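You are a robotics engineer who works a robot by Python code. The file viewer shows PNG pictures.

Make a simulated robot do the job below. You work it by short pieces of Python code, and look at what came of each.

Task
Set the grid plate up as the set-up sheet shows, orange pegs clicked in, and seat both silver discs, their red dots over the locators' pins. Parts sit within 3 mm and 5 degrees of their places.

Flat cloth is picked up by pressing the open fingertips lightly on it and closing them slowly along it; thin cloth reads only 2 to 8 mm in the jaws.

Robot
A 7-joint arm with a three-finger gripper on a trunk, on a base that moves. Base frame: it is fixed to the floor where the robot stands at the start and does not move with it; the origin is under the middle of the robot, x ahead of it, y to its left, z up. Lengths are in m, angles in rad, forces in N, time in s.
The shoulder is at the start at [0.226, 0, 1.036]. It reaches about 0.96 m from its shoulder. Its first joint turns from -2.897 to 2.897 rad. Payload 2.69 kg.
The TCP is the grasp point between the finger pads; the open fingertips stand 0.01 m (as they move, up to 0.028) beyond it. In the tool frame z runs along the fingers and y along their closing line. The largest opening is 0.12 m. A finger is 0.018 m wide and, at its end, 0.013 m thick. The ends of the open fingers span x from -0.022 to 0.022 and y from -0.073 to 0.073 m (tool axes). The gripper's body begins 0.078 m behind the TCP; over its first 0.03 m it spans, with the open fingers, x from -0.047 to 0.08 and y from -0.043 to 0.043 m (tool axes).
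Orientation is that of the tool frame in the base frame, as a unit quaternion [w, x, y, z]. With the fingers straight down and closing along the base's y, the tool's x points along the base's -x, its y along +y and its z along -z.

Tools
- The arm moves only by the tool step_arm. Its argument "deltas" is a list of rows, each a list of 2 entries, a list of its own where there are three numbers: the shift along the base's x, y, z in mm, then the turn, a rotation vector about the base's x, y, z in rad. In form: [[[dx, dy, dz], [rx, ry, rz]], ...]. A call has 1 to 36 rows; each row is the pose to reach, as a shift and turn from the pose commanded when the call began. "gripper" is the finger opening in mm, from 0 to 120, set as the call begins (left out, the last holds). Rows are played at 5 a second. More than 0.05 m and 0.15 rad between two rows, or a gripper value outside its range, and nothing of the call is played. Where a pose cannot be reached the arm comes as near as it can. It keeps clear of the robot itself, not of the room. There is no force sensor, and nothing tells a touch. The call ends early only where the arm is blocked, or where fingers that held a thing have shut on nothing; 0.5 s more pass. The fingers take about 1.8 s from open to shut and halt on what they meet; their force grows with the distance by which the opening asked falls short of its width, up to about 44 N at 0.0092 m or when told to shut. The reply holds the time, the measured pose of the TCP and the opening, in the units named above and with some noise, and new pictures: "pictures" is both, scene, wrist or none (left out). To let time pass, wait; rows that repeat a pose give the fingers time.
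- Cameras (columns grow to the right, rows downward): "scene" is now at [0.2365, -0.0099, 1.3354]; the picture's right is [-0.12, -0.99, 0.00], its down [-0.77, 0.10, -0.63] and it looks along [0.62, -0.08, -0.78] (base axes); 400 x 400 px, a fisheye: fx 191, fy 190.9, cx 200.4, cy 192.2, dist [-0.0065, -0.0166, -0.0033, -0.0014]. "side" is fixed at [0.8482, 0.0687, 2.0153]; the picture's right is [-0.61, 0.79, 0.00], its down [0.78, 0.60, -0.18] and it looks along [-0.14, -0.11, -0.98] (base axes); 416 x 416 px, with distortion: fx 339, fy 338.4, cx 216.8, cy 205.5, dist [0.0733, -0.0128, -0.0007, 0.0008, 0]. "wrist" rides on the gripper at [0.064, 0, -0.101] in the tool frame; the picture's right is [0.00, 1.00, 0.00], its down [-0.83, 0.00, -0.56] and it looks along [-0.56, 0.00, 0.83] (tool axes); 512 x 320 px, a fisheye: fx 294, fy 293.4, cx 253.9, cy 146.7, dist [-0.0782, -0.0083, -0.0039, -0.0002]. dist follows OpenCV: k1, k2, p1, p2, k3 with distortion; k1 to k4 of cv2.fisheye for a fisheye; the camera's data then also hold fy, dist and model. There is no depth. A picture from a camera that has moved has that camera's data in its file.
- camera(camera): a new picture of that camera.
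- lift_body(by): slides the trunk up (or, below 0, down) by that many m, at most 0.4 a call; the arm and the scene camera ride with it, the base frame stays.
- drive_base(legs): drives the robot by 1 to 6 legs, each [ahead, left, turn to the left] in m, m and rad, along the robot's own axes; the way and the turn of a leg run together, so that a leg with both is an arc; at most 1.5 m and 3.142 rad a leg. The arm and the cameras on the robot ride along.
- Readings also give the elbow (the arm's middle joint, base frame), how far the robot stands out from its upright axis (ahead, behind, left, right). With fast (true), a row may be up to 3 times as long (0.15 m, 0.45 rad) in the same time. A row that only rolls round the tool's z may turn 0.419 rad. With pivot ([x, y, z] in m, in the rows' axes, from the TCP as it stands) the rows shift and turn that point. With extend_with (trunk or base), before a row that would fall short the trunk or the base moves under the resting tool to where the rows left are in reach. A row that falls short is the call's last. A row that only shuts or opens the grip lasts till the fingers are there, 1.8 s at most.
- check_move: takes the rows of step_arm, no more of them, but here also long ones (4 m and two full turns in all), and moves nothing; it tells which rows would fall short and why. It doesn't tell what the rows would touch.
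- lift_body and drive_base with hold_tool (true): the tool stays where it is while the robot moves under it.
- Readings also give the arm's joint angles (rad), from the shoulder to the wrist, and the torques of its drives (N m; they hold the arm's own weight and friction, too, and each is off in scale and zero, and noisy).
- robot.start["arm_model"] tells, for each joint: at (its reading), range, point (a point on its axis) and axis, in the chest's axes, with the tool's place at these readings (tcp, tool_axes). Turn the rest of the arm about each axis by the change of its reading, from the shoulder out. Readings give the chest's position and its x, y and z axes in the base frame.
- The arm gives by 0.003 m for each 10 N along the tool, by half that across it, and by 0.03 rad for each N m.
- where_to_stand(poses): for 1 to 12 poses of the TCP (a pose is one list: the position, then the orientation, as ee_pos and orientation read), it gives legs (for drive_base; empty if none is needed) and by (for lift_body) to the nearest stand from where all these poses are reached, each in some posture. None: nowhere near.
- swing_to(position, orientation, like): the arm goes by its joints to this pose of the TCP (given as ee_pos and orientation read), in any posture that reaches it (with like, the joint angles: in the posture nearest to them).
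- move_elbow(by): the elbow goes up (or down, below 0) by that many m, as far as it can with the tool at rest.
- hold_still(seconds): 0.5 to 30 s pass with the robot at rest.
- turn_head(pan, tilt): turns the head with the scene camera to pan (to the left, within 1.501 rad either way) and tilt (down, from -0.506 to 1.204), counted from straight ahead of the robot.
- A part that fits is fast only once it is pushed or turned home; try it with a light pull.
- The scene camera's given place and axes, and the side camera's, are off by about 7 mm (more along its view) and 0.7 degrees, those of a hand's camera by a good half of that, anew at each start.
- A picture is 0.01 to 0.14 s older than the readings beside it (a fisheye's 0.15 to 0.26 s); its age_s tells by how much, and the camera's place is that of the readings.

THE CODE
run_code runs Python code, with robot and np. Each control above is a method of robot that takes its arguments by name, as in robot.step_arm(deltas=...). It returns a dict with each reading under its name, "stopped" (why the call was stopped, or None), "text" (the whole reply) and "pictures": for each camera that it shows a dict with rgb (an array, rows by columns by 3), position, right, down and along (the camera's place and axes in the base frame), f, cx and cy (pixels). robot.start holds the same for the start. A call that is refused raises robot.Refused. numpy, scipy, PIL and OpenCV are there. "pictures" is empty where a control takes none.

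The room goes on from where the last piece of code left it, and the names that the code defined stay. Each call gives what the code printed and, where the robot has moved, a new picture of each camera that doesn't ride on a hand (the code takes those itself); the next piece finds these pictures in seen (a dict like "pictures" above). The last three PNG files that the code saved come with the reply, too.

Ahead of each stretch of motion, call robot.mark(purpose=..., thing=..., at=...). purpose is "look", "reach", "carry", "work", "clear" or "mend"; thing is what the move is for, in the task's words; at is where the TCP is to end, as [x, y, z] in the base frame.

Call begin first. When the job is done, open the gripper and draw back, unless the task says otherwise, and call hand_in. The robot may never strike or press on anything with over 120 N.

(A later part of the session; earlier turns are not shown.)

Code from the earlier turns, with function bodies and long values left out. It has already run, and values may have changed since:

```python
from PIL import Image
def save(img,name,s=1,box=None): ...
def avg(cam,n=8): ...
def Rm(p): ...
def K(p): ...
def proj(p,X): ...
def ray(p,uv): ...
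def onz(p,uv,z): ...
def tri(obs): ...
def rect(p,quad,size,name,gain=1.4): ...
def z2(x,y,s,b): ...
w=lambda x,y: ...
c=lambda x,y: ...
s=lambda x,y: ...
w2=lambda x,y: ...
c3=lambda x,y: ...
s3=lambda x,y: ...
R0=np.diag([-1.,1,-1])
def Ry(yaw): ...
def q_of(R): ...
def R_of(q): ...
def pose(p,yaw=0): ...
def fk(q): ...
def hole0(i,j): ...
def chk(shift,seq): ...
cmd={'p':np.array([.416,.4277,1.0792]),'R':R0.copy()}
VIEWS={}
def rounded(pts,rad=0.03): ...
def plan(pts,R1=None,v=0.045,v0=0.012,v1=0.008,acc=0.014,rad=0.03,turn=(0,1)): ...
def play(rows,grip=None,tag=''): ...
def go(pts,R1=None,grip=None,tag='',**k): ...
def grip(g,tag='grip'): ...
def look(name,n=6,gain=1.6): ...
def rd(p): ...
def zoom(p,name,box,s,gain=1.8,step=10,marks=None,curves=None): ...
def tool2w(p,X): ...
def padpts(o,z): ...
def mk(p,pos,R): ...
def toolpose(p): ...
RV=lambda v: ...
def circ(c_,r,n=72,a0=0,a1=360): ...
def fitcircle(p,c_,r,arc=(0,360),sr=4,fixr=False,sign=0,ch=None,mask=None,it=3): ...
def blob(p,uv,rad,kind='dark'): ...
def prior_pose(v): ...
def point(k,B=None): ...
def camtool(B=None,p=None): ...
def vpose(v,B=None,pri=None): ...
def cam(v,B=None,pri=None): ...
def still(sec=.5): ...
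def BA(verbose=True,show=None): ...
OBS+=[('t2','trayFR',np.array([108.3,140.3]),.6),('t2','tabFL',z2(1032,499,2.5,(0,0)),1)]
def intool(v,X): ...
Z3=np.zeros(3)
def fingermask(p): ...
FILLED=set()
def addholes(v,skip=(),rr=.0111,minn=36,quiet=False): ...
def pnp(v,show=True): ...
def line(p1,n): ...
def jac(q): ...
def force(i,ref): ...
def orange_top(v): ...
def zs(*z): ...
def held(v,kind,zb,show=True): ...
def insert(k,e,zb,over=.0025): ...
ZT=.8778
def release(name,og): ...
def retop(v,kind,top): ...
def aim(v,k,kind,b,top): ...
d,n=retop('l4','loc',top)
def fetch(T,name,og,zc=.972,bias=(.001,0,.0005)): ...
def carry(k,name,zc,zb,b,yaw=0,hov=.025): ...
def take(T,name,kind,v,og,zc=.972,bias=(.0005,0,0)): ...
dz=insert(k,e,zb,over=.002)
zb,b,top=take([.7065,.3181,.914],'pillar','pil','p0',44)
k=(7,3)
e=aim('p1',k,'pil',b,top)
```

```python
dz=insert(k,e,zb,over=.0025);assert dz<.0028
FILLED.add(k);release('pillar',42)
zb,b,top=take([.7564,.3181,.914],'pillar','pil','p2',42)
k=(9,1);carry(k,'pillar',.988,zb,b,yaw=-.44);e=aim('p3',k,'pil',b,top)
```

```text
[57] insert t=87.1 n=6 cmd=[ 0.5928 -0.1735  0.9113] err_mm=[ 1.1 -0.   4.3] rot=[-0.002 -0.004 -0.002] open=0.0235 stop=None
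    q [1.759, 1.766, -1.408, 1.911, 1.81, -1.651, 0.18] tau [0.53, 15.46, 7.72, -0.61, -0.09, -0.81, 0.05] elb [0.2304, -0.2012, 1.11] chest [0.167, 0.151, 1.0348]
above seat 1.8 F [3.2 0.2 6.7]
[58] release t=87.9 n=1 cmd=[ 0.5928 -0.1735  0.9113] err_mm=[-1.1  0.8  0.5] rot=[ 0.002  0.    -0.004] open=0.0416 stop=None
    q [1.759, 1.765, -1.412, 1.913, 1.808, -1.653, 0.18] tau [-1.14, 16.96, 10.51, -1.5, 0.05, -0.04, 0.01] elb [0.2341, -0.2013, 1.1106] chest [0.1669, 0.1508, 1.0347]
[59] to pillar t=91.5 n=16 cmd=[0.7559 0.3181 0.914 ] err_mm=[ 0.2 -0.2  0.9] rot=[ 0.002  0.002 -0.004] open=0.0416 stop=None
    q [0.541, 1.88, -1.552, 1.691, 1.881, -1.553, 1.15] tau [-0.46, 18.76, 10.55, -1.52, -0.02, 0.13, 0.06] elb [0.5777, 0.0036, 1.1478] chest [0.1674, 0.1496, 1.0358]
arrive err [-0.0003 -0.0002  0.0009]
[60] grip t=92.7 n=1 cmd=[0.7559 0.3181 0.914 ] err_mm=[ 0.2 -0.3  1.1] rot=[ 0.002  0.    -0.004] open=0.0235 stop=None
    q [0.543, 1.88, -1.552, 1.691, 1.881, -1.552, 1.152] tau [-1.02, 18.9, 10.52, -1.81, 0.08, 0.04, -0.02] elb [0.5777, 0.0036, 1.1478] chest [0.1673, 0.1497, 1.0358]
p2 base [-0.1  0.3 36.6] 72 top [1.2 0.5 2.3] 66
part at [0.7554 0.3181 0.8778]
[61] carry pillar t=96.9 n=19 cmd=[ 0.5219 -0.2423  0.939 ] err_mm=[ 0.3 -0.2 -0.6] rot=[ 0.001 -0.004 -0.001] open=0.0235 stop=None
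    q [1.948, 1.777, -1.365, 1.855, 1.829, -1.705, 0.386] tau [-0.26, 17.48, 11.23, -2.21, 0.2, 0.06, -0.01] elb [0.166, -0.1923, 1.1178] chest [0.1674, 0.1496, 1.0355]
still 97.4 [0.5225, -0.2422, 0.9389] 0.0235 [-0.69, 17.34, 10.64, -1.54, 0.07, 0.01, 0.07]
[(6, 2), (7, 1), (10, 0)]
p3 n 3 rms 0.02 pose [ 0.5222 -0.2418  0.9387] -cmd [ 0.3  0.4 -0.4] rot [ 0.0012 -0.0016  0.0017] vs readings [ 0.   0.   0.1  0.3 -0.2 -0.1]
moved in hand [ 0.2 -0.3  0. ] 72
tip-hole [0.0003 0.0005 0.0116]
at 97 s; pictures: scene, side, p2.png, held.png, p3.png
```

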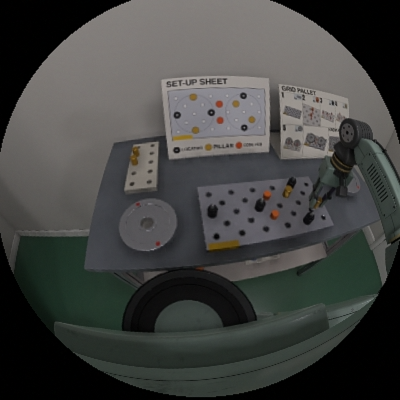

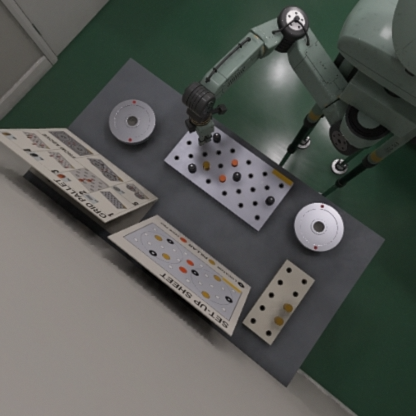

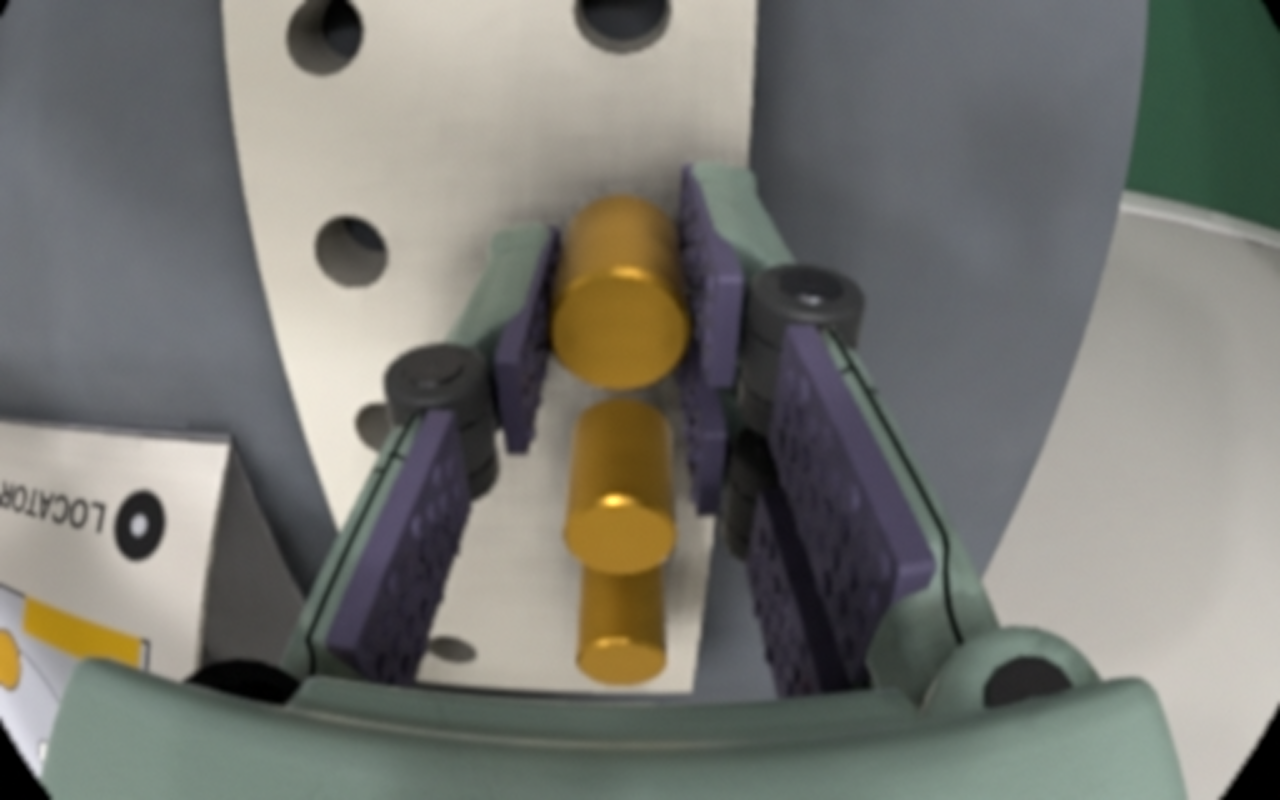

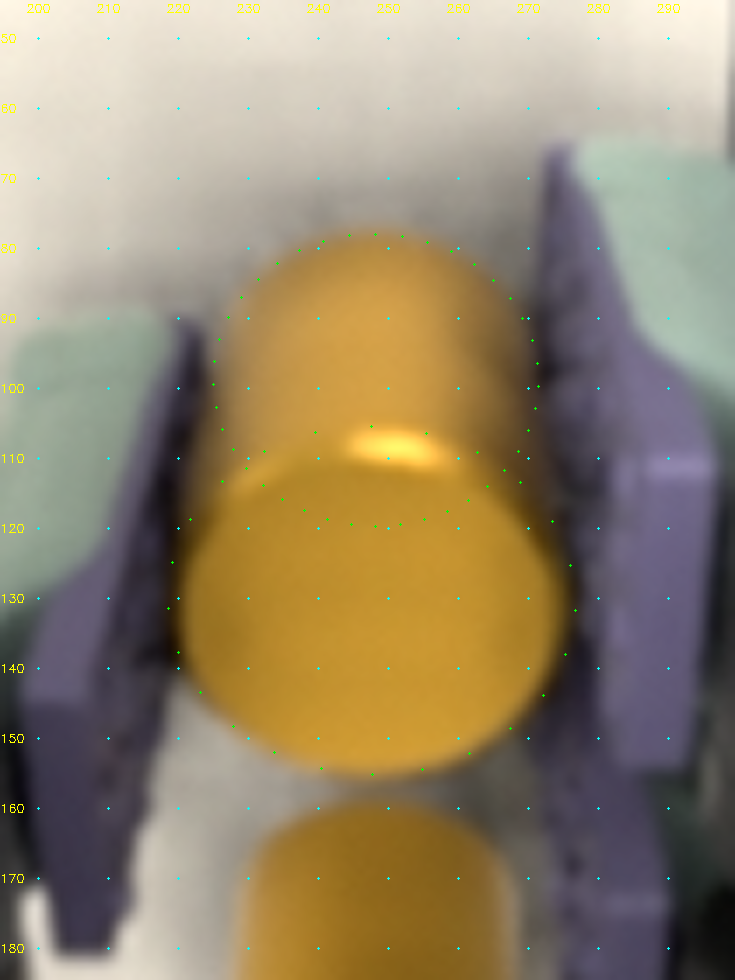

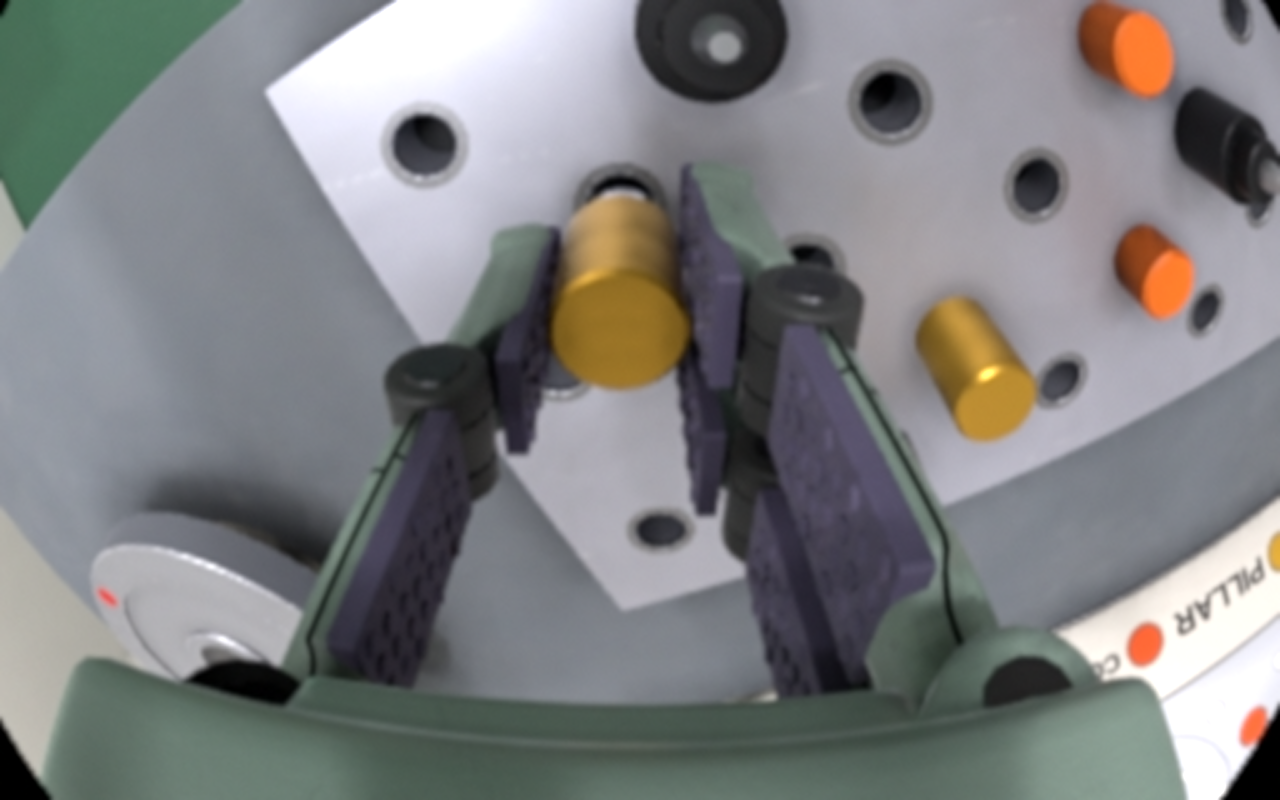

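```python
LOCS=[(8,4),(8,0),(4,2),(0,2)];PILS=[(7,3),(9,1),(2,4),(2,0)];ORS=[(5,3),(5,1)]
def partcurves(p,n=20):
    cu=[]
    for ks,sp in((LOCS,((0,.014),(.045,.00265))),(PILS,((0,.0115),(.0343,.0115))),(ORS,((0,.011),(.018,.011)))):
        for k_ in ks:
            if k_ in FILLED: cu+=[proj(p,circ(point(k_)+[0,0,z],r_,n)) for z,r_ in sp]
    return cu
p=cam('p3');zoom(p,'chk.png',(340,0,512,190),6,curves=partcurves(p),step=0)
f=fitcircle(p,point((7,3)),.0115,(140,250),sr=3,fixr=True,sign=-1,ch=[.7,.3,-1]);g=fitcircle(p,point((7,3))+[0,0,.0343],.0115,(-50,80),sr=3,fixr=True,sign=-1,ch=[.7,.3,-1]);print(f['c']-point((7,3)),g['c']-point((7,3)))
e=e+cmd['R']@[.0005,0,0]
dz=insert(k,e,zb,over=.002);assert dz<.0028
FILLED.add(k);release('pillar',42)
def takep(T,v):
    e=fetch(T,'pillar',42,.972,(.0005,0,0));print('arrive err',e)
    if np.abs(e[:2]).max()>.003: play([(cmd['p']-[e[0]*.6,e[1]*.6,0],Z3)],tag='centre')
    r=grip(0);look(v);t,R=vpose(v);zb=t[2]-ZT;b,top=held(v,'pil',zb,show=False);b=b+[.0005,0,0];print('part at',t+R@b)
    assert abs(r['opening']-.0235)<.0015 and np.abs(b[:2]).max()<.003 and np.abs(b-top)[:2].max()<.0015
    return zb,b,top
zb,b,top=takep([.8063,.3181,.914],'p4')
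k=(2,4);carry(k,'pillar',.985,zb,b);e=aim('p5',k,'pil',b,top)
```

```text
[0.0002 0.0001 0.    ] [-0.0005 -0.0003  0.0343]
[63] insert t=98.8 n=6 cmd=[ 0.522  -0.2428  0.912 ] err_mm=[0.9 0.3 2.8] rot=[ 0.001 -0.004  0.   ] open=0.0235 stop=None
    q [1.95, 1.74, -1.398, 1.876, 1.785, -1.681, 0.393] tau [-1.15, 16.15, 8.68, -0.89, -0.04, 0.12, -0.01] elb [0.1665, -0.1905, 1.1044] chest [0.1671, 0.1498, 1.0357]
above seat 0.8 F [-0.7 -0.2  5.9]
[64] release t=99.6 n=1 cmd=[ 0.522  -0.2428  0.912 ] err_mm=[ 1.3 -0.4  0.8] rot=[ 0.002 -0.002  0.   ] open=0.042 stop=None
    q [1.95, 1.738, -1.4, 1.878, 1.782, -1.677, 0.393] tau [-0.31, 17.01, 10.23, -0.78, 0.05, 0.1, 0.0] elb [0.1661, -0.1918, 1.1021] chest [0.1673, 0.1497, 1.0355]
[65] to pillar t=103.9 n=19 cmd=[0.8058 0.3181 0.914 ] err_mm=[-0.1  0.3 -0.7] rot=[-0.004 -0.002  0.002] open=0.042 stop=None
    q [0.463, 1.868, -1.597, 1.499, 1.866, -1.569, 1.03] tau [-0.41, 20.92, 10.07, -1.75, 0.07, 0.11, 0.06] elb [0.5892, 0.0293, 1.1408] chest [0.1672, 0.1497, 1.0359]
arrive err [-0.0006  0.0003 -0.0007]
[66] grip t=104.8 n=1 cmd=[0.8058 0.3181 0.914 ] err_mm=[-0.   0.1 -0.6] rot=[-0.004 -0.004  0.002] open=0.0234 stop=None
    q [0.463, 1.868, -1.597, 1.499, 1.866, -1.569, 1.03] tau [-0.52, 19.85, 9.69, -1.74, 0.0, 0.05, -0.01] elb [0.5892, 0.0293, 1.1408] chest [0.1673, 0.1497, 1.0359]
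p4 base [-1.3  0.3 36.1] 72 top [0.1 0.3 1.8] 72
part at [0.8055 0.3181 0.8778]
[67] carry pillar t=107.8 n=13 cmd=[0.6267 0.0026 0.9385] err_mm=[1.2 0.  0.6] rot=[-0.004 -0.004  0.002] open=0.0233 stop=None
    q [1.489, 1.789, -1.295, 2.124, 1.897, -1.682, 0.681] tau [-1.3, 14.59, 9.3, -2.13, -0.08, 0.11, 0.01] elb [0.3294, -0.1953, 1.1226] chest [0.1674, 0.1497, 1.036]
still 108.3 [0.6282, 0.0028, 0.9391] 0.0233 [-0.67, 14.84, 9.67, -2.76, 0.05, 0.03, 0.07]
[(0, 4), (1, 3), (3, 3), (4, 4), (6, 4)]
p5 n 5 rms 0.04 pose [0.627  0.0036 0.9392] -cmd [0.2 1.1 0.7] rot [-0.003  -0.0024  0.0036] vs readings [-0.8  0.3  0.   0.7  0.3 -0.7]
moved in hand [-0.1 -0.3  0. ] 71
tip-hole [0.0004 0.0009 0.0127]
at 108 s; pictures: scene, side, chk.png, p4.png, p5.png
```

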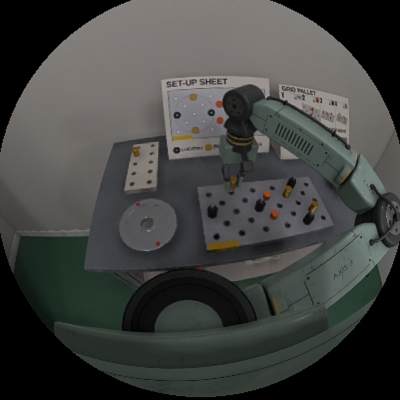

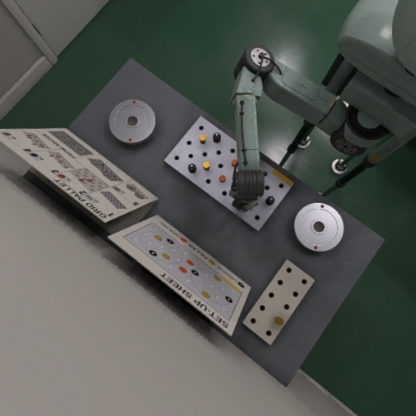

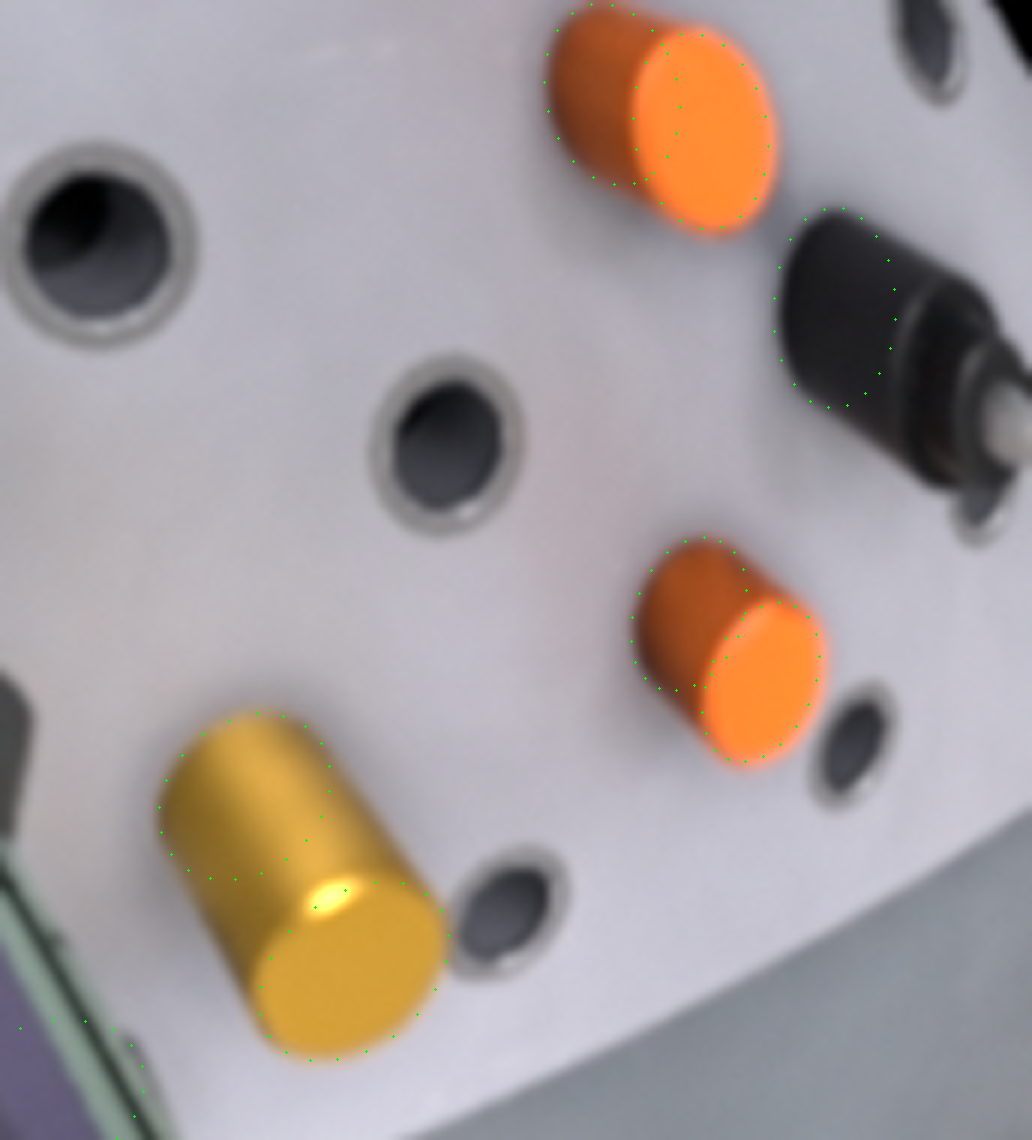

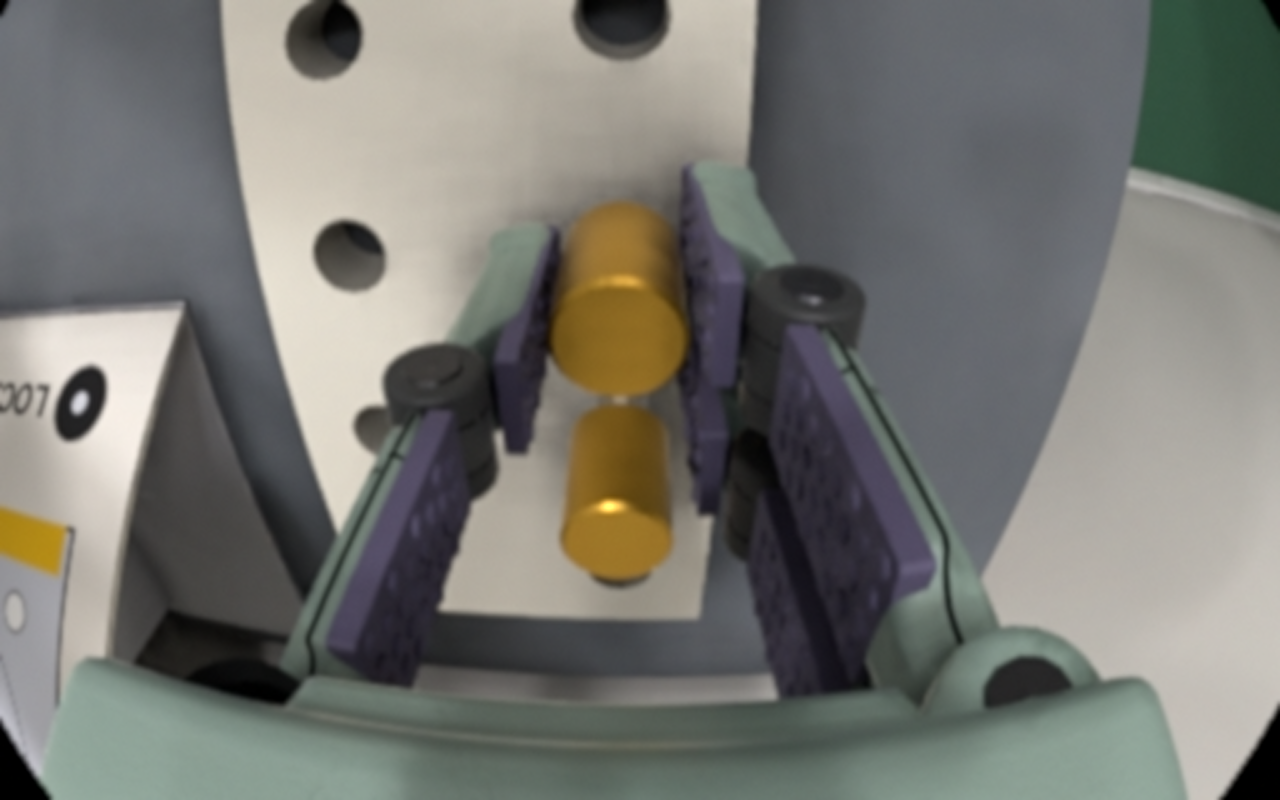

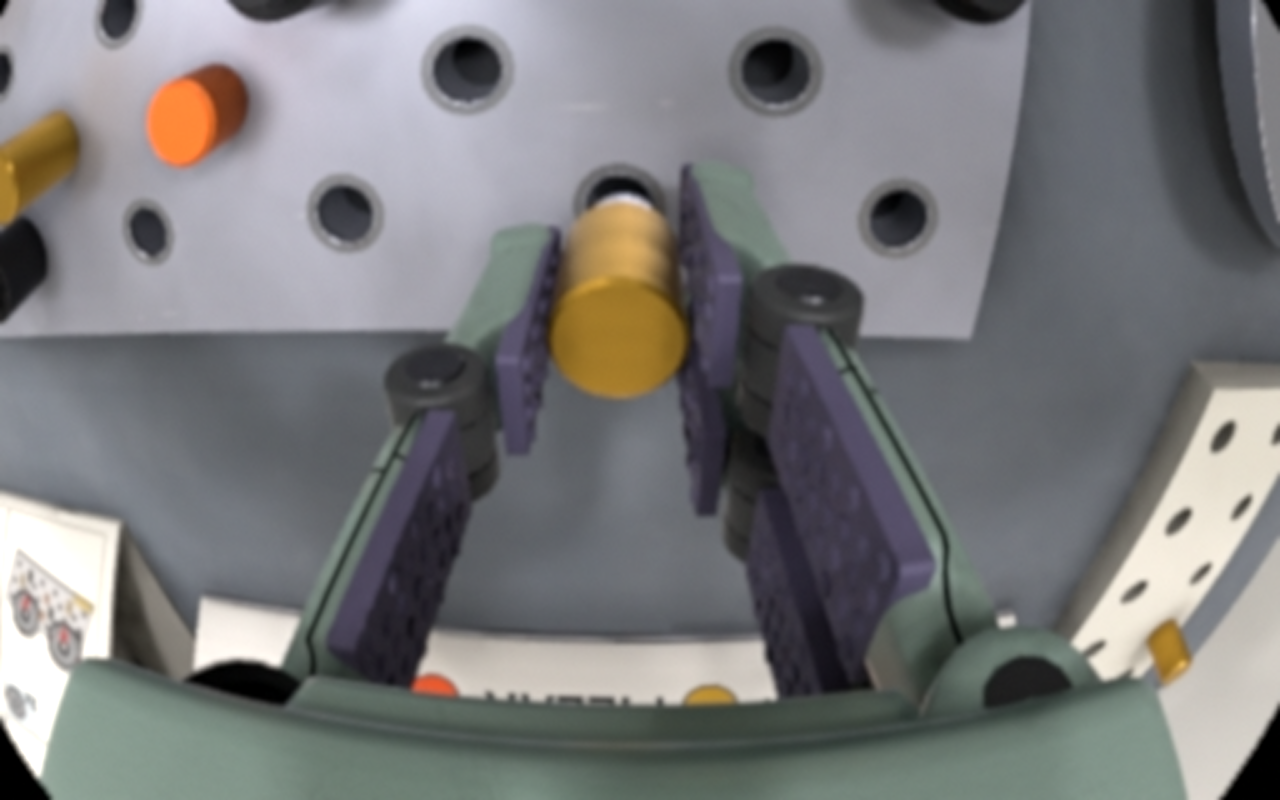

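```python
dz=insert(k,e,zb,over=.0025);assert dz<.0028
FILLED.add(k);release('pillar',42)
zb,b,top=takep([.8563,.3181,.914],'p6')
k=(2,0);carry(k,'pillar',.988,zb,b);e=aim('p7',k,'pil',b,top)
print(robot.check_move(deltas=[[[0,0,-28],[0,0,0]]])['text'])
```

```text
[69] insert t=109.8 n=6 cmd=[0.6264 0.0018 0.911 ] err_mm=[ 1.3 -0.2  3.7] rot=[-0.004 -0.004  0.002] open=0.0233 stop=None
    q [1.491, 1.752, -1.346, 2.149, 1.841, -1.656, 0.689] tau [-0.86, 13.35, 7.3, -1.35, 0.01, 0.06, 0.04] elb [0.3298, -0.1982, 1.1113] chest [0.1671, 0.1497, 1.0362]
above seat 1.2 F [ 0.4 -0.2  6.7]
[70] release t=110.6 n=1 cmd=[0.6264 0.0018 0.911 ] err_mm=[-0.   0.8  0.3] rot=[-0.004 -0.004  0.002] open=0.0417 stop=None
    q [1.491, 1.751, -1.349, 2.152, 1.838, -1.655, 0.689] tau [-0.5, 14.54, 9.45, -1.77, 0.06, 0.03, 0.02] elb [0.3285, -0.1995, 1.1107] chest [0.1673, 0.1497, 1.036]
[71] to pillar t=113.7 n=13 cmd=[0.8558 0.3181 0.914 ] err_mm=[ 0.5 -0.2  1.2] rot=[ 0.     0.002 -0.   ] open=0.0417 stop=None
    q [0.363, 1.829, -1.613, 1.257, 1.831, -1.613, 0.892] tau [-0.35, 22.42, 9.94, -1.42, 0.02, 0.15, 0.04] elb [0.606, 0.0593, 1.1278] chest [0.1659, 0.1509, 1.0367]
arrive err [ 0.     -0.0002  0.0012]
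[72] grip t=114.6 n=1 cmd=[0.8558 0.3181 0.914 ] err_mm=[ 0.5 -0.2  1.3] rot=[ 0.     0.002 -0.   ] open=0.0235 stop=None
    q [0.363, 1.829, -1.611, 1.257, 1.831, -1.613, 0.892] tau [-0.65, 22.42, 9.53, -1.34, 0.01, 0.03, 0.03] elb [0.606, 0.0593, 1.1278] chest [0.1659, 0.1509, 1.0366]
p6 base [-0.3  0.3 37.4] 72 top [1.2 0.3 3.1] 72
part at [0.8559 0.3184 0.8778]
[73] carry pillar t=118.2 n=16 cmd=[0.4877 0.0028 0.9398] err_mm=[-1.3 -1.2  0.4] rot=[ 0.     0.002 -0.   ] open=0.0235 stop=None
    q [1.878, 1.747, -1.114, 2.48, 2.044, -1.703, 0.672] tau [-0.02, 12.05, 7.91, -3.23, 0.12, 0.12, 0.09] elb [0.1898, -0.1976, 1.113] chest [0.1666, 0.1505, 1.0351]
still 118.7 [0.4863, 0.0017, 0.9407] 0.0235 [-0.58, 12.52, 7.55, -3.81, 0.07, 0.06, -0.03]
[(0, 0), (2, 2), (4, 0), (6, 0)]
p7 n 4 rms 0.06 pose [0.4863 0.0023 0.9405] -cmd [-1.4 -0.5  0.7] rot [0.0003 0.0016 0.0025] vs readings [ 0.1  0.4  0.   0.1 -0.2 -0.2]
moved in hand [-0.  -0.1  0. ] 67
tip-hole [-0.0015 -0.0005  0.0127]
every row is in reach
at 119 s; pictures: scene, side, p6.png, p7.png
```

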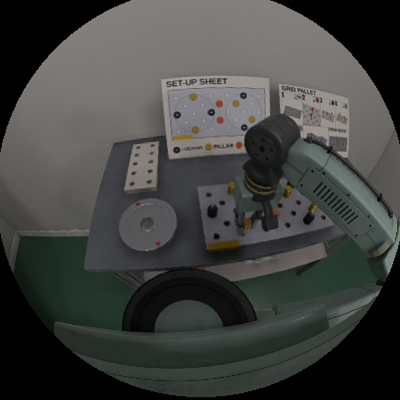

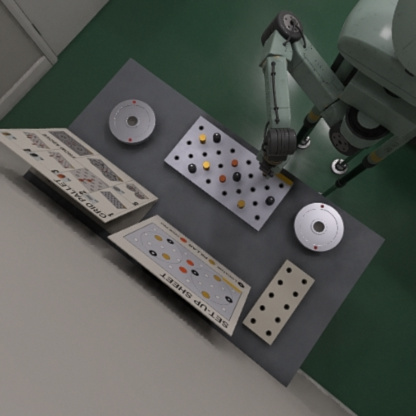

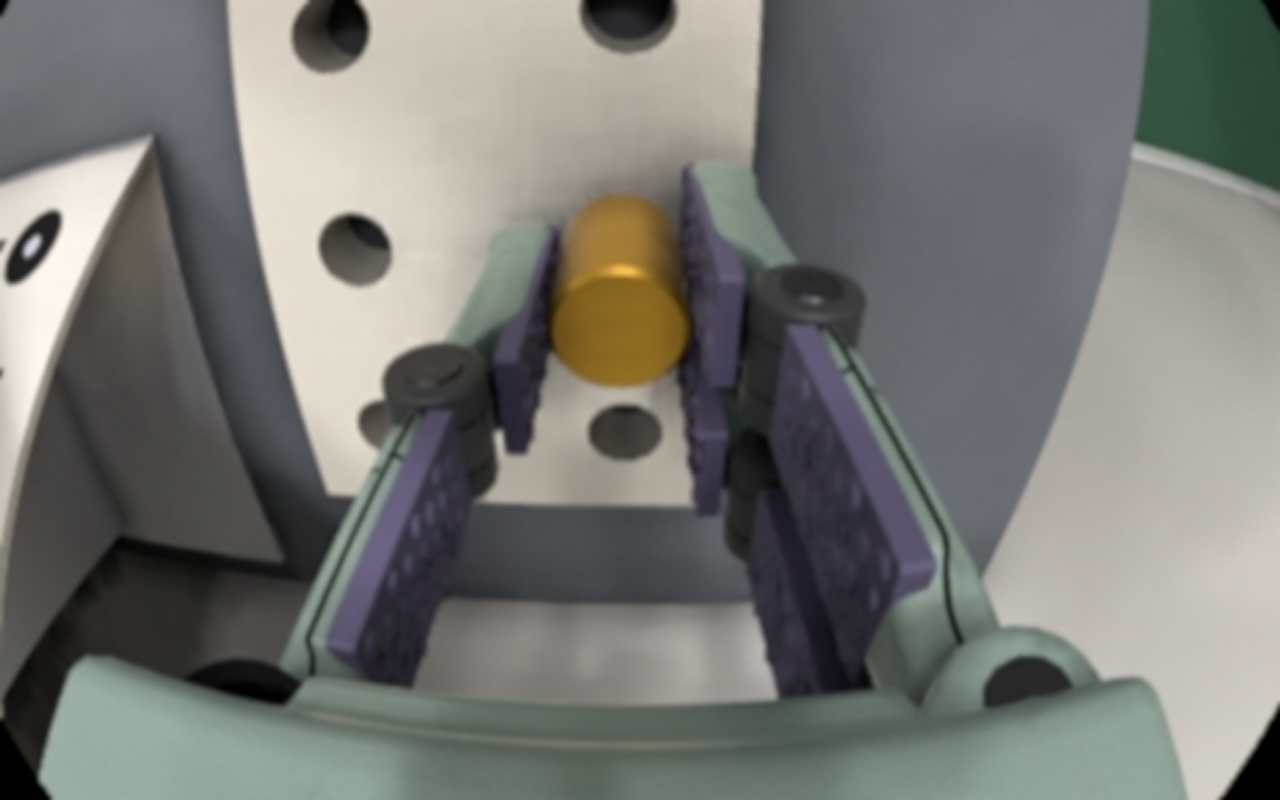

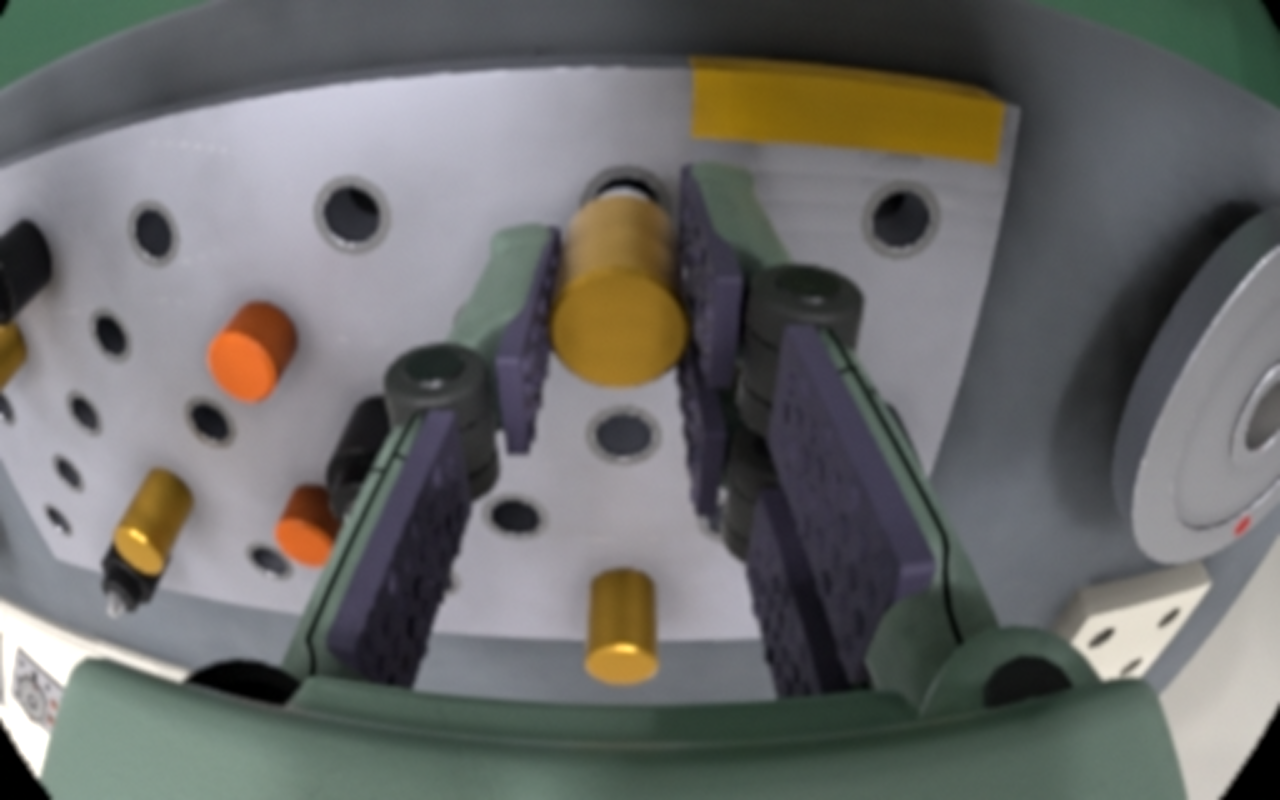

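```python
dz=insert(k,e,zb,over=.0025);assert dz<.0028
FILLED.add(k)
for v,kk,uv in(('l8','dotLf',(1232,404)),('p7','dotLf',(1243,525)),('l4','dotRf',(143,652)),('p3','dotRn',(107,597))):
    OBS.append((v,kk,blob(VIEWS[v],z2(*uv,2.5,(0,0)),8,'red'),.4))
OBS[:]=[o for o in OBS if o[0] not in('h2','h3','h4','h6','l2')]
BA(False,['pdotLn','pdotLf','pdotRn','pdotRf'])
DL=(point('dotLn')+point('dotLf'))/2;DR=(point('dotRn')+point('dotRf'))/2
for n_ in 'LR':
    d=point('dot%sf'%n_)-point('dot%sn'%n_);print(n_,np.linalg.norm(d),np.degrees(np.arctan2(d[1],d[0])))
print(DL,DR)
p=cam('W0')
for r_ in(.082,.017): f=fitcircle(p,DL,r_,sr=3);print(f['c'],f['r'],f['n'])
def disccurves(p,c_,R_=.081,rb=.016,th=.02): return [proj(p,circ(c_+[0,0,z],r_,n)) for z,r_,n in((0,R_,90),(-th,R_,90),(0,rb,30),(-th,rb,30))]
p=cam('l8');a=zoom(p,None,(390,0,512,190),5,gain=2,curves=disccurves(p,DL),step=0)
p=cam('p7');b_=zoom(p,None,(390,60,512,250),5,gain=2,curves=disccurves(p,DL),step=0)
Image.fromarray(np.hstack([a,b_])).save('a.png')
p=cam('l4');a=zoom(p,None,(0,140,100,290),6,gain=2.3,curves=disccurves(p,DR),step=0)
p=cam('p3');b_=zoom(p,None,(25,140,145,290),6,gain=2.3,curves=disccurves(p,DR),step=0)
Image.fromarray(np.hstack([a,b_])).save('b.png')
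p=cam('W0');zoom(p,'c.png',(150,90,310,230),7,gain=2,curves=disccurves(p,DL),step=0);
```

```text
[75] insert t=120.1 n=6 cmd=[0.489  0.0032 0.9123] err_mm=[-1.4  0.3  3.6] rot=[-0.004  0.006  0.   ] open=0.0235 stop=None
    q [1.868, 1.721, -1.189, 2.508, 1.97, -1.676, 0.689] tau [-1.59, 10.83, 6.12, -1.61, -0.11, 1.33, -0.04] elb [0.1958, -0.2008, 1.1007] chest [0.1662, 0.1504, 1.0352]
above seat 1.1 F [-4.  -3.4 10.3]
wm [ -0.2   2.2  -0.3  -2.3  -5.4 -10.1]
plate [ 557.4 -102.2  877.8   -0.2   35. ]
tip [10.  27.8]
pdotLf [598.  280.2 905.1]
pdotLn [471.3 221.1 904.6]
pdotRf [ 679.7 -435.9  905.3]
pdotRn [ 563.4 -513.8  905. ]
L 0.13974875614891993 25.028581369131487
R 0.1400136444341325 33.82669441674752
[0.5346 0.2507 0.9048] [ 0.6216 -0.4749  0.9052]
[0.5341 0.2507 0.9048] 0.08010783953015192 67
[0.5339 0.2508 0.9048] 0.01742528813404699 64
at 120 s; pictures: scene, side, a.png, b.png, c.png
```

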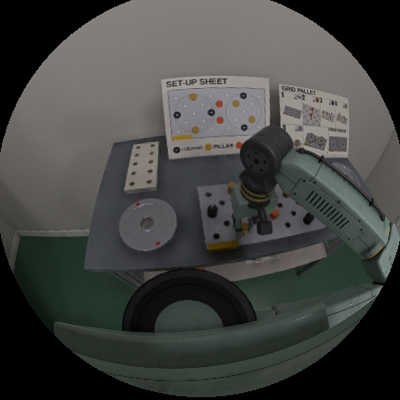

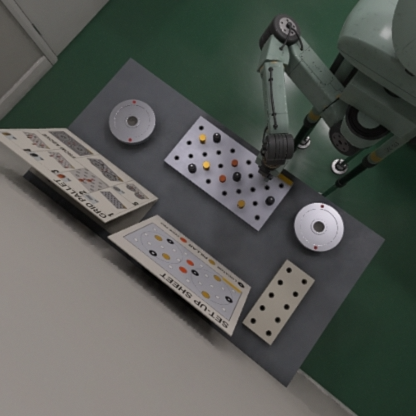

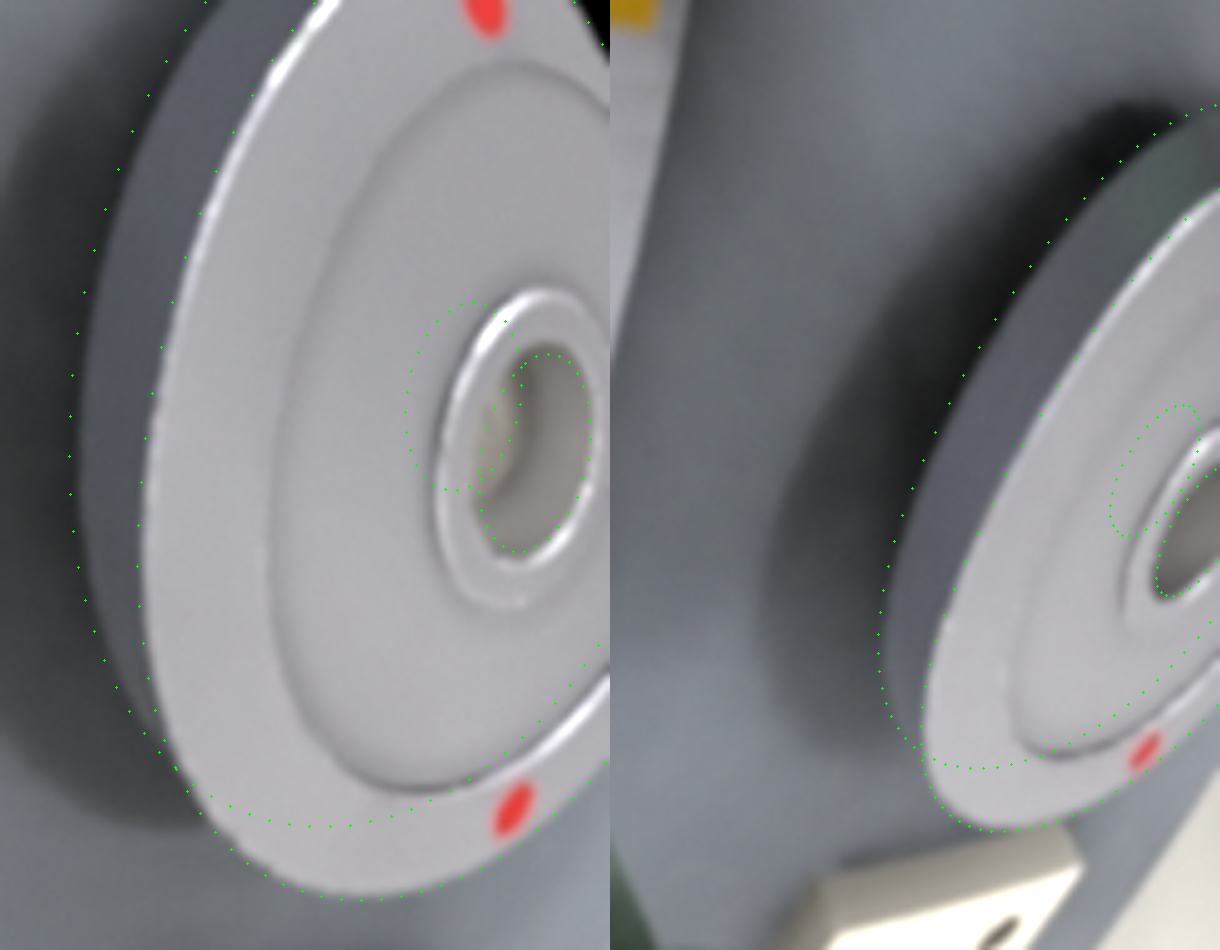

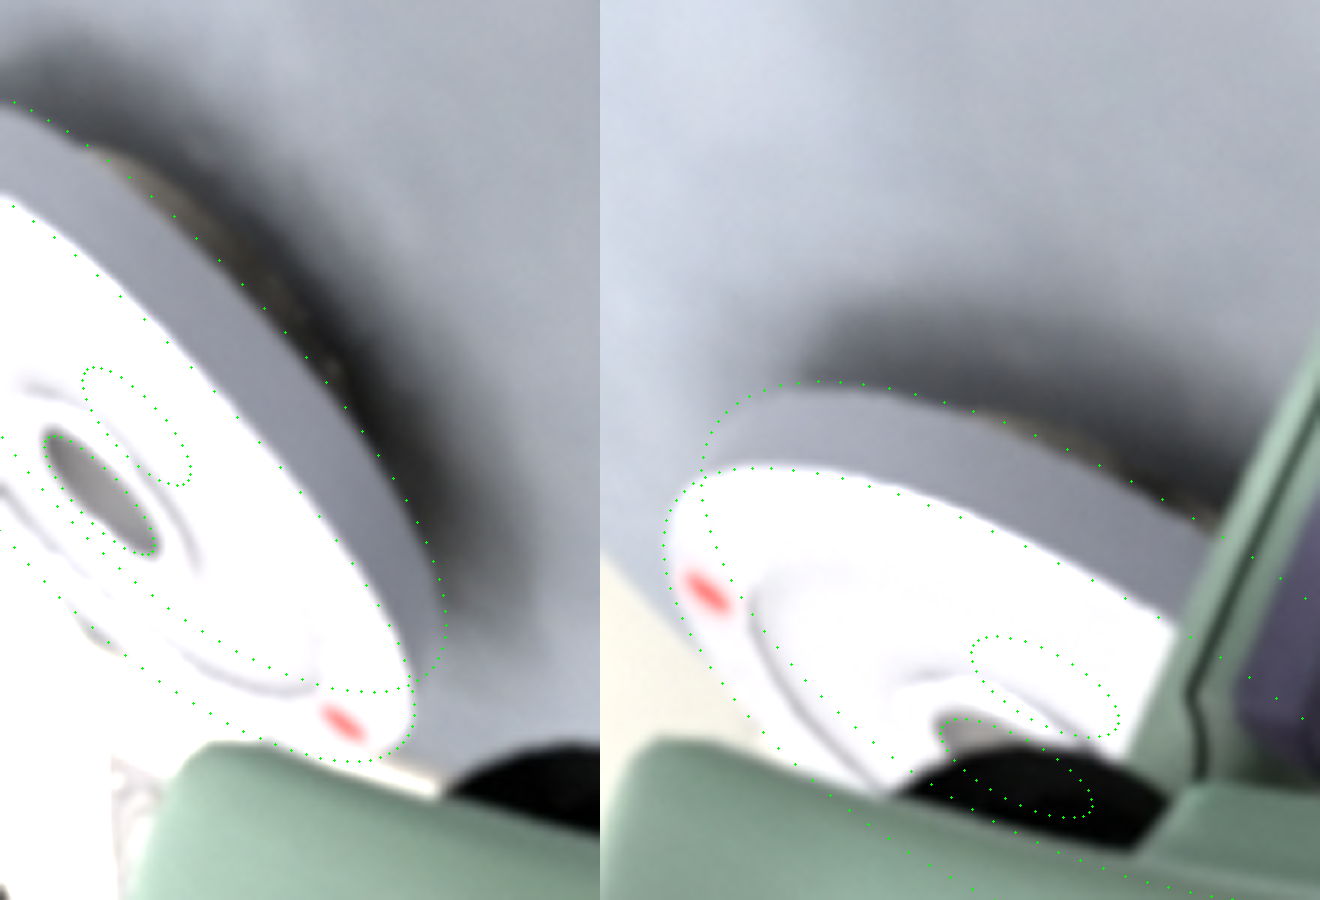

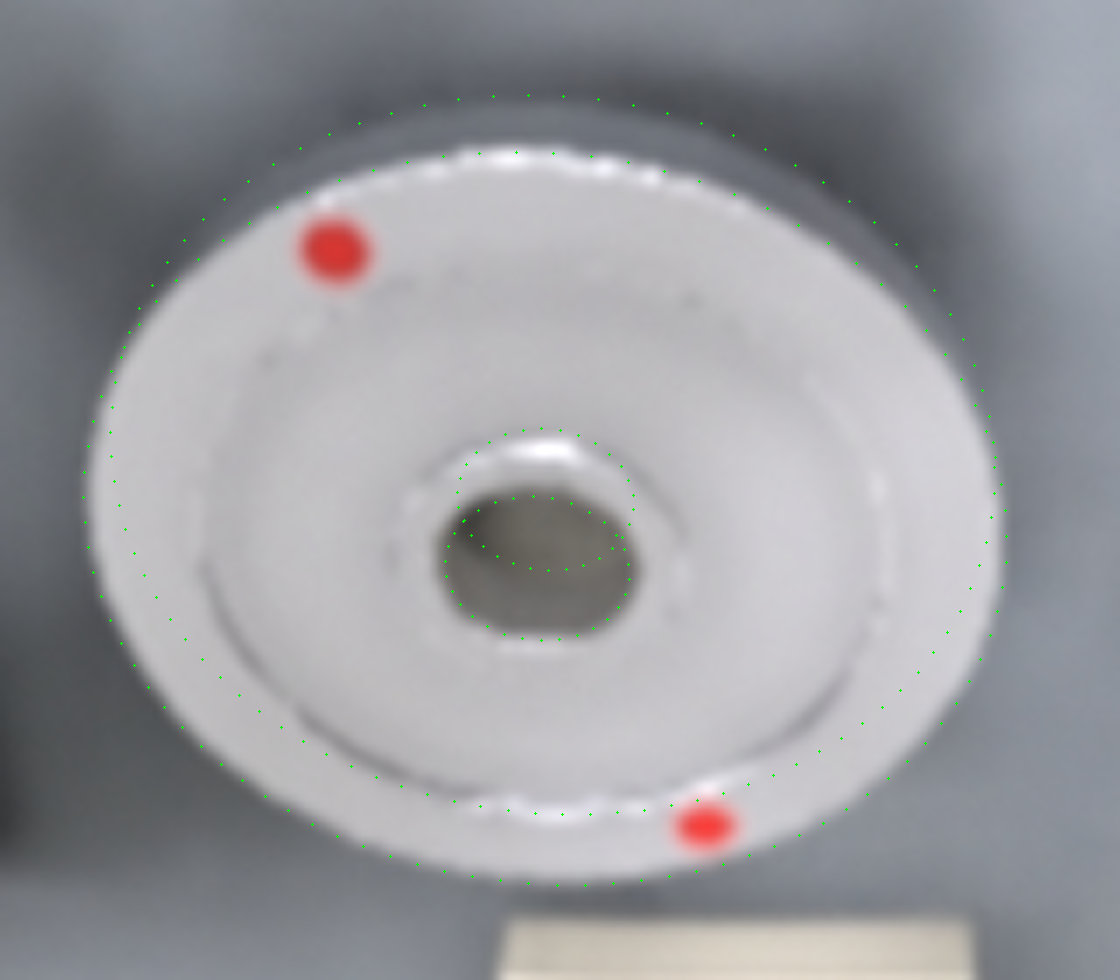

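```python
def chkrows(rows):
    return robot.check_move(deltas=[[[float(x) for x in (p-cmd['p'])*1000],[float(x) for x in rv]] for p,rv in rows])['text']
GO=.0475
def tcp_for(c_,yaw,z): return np.r_[(np.array(c_)+Ry(yaw)[:,1]*GO)[:2],z]
yL0,yL1,yR0,yR1=np.radians([-50,15,-14,-47.8])
DL=np.array([.5343,.2507,.905])
seq=[(cmd['p']+[0,0,.06],0),(tcp_for(DL,yL0,.972),yL0),(tcp_for(DL,yL0,.914),yL0),(tcp_for(DL,yL0,.98),yL0),(tcp_for(point((2,2)),yL1,.98),yL1),(tcp_for(point((2,2)),yL1,.938),yL1),(tcp_for(point((2,2)),yL1,.98),yL1),(tcp_for(DR,yR0,.965),yR0),(tcp_for(DR,yR0,.914),yR0),(tcp_for(DR,yR0,.97),yR0),(tcp_for(point((8,2)),yR1,.98),yR1),(tcp_for(point((8,2)),yR1,.938),yR1)]
txt=chkrows([(p,np.array([0,0,y])) for p,y in seq]);print(txt);assert txt.startswith('every')
release('pillar',42)
robot.mark(purpose='reach',thing='left silver disc',at=tcp_for(DL,yL0,.9145).tolist())
p_=cmd['p']
go([[p_[0],p_[1],.975],tcp_for(DL,yL0,.975),tcp_for(DL,yL0,.942)],R1=Ry(yL0),grip=79,tag='to disc L',turn=(.15,.85))
still();V=look('d0');p=cam('d0')
zoom(p,'a.png',(0,0,512,320),2.5,curves=disccurves(p,DL,.08,.0175),step=0);
```

```text
every row is in reach
[76] release t=120.9 n=1 cmd=[0.489  0.0032 0.9123] err_mm=[ 0.  -0.   0.8] rot=[-0.004  0.006  0.   ] open=0.0426 stop=None
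    q [1.864, 1.719, -1.196, 2.512, 1.963, -1.67, 0.693] tau [-0.59, 11.51, 7.2, -3.04, -0.03, 0.11, 0.03] elb [0.1954, -0.1982, 1.0994] chest [0.1666, 0.1506, 1.035]
[77] to disc L t=123.7 n=12 cmd=[0.5707 0.2812 0.942 ] err_mm=[-0.5  0.8 -1.1] rot=[ 0.001  0.002 -0.003] open=0.0783 stop=None
    q [0.834, 1.916, -1.272, 2.295, 2.025, -1.555, 2.384] tau [-0.3, 11.99, 8.44, -2.91, -0.02, 0.18, 0.0] elb [0.5155, -0.0764, 1.1676] chest [0.1665, 0.1505, 1.0353]
still 124.2 [0.5702, 0.2818, 0.9412] 0.0783 [-0.57, 12.0, 8.62, -3.33, -0.02, 0.0, 0.02]
at 124 s; pictures: scene, side, d0.png, a.png
```

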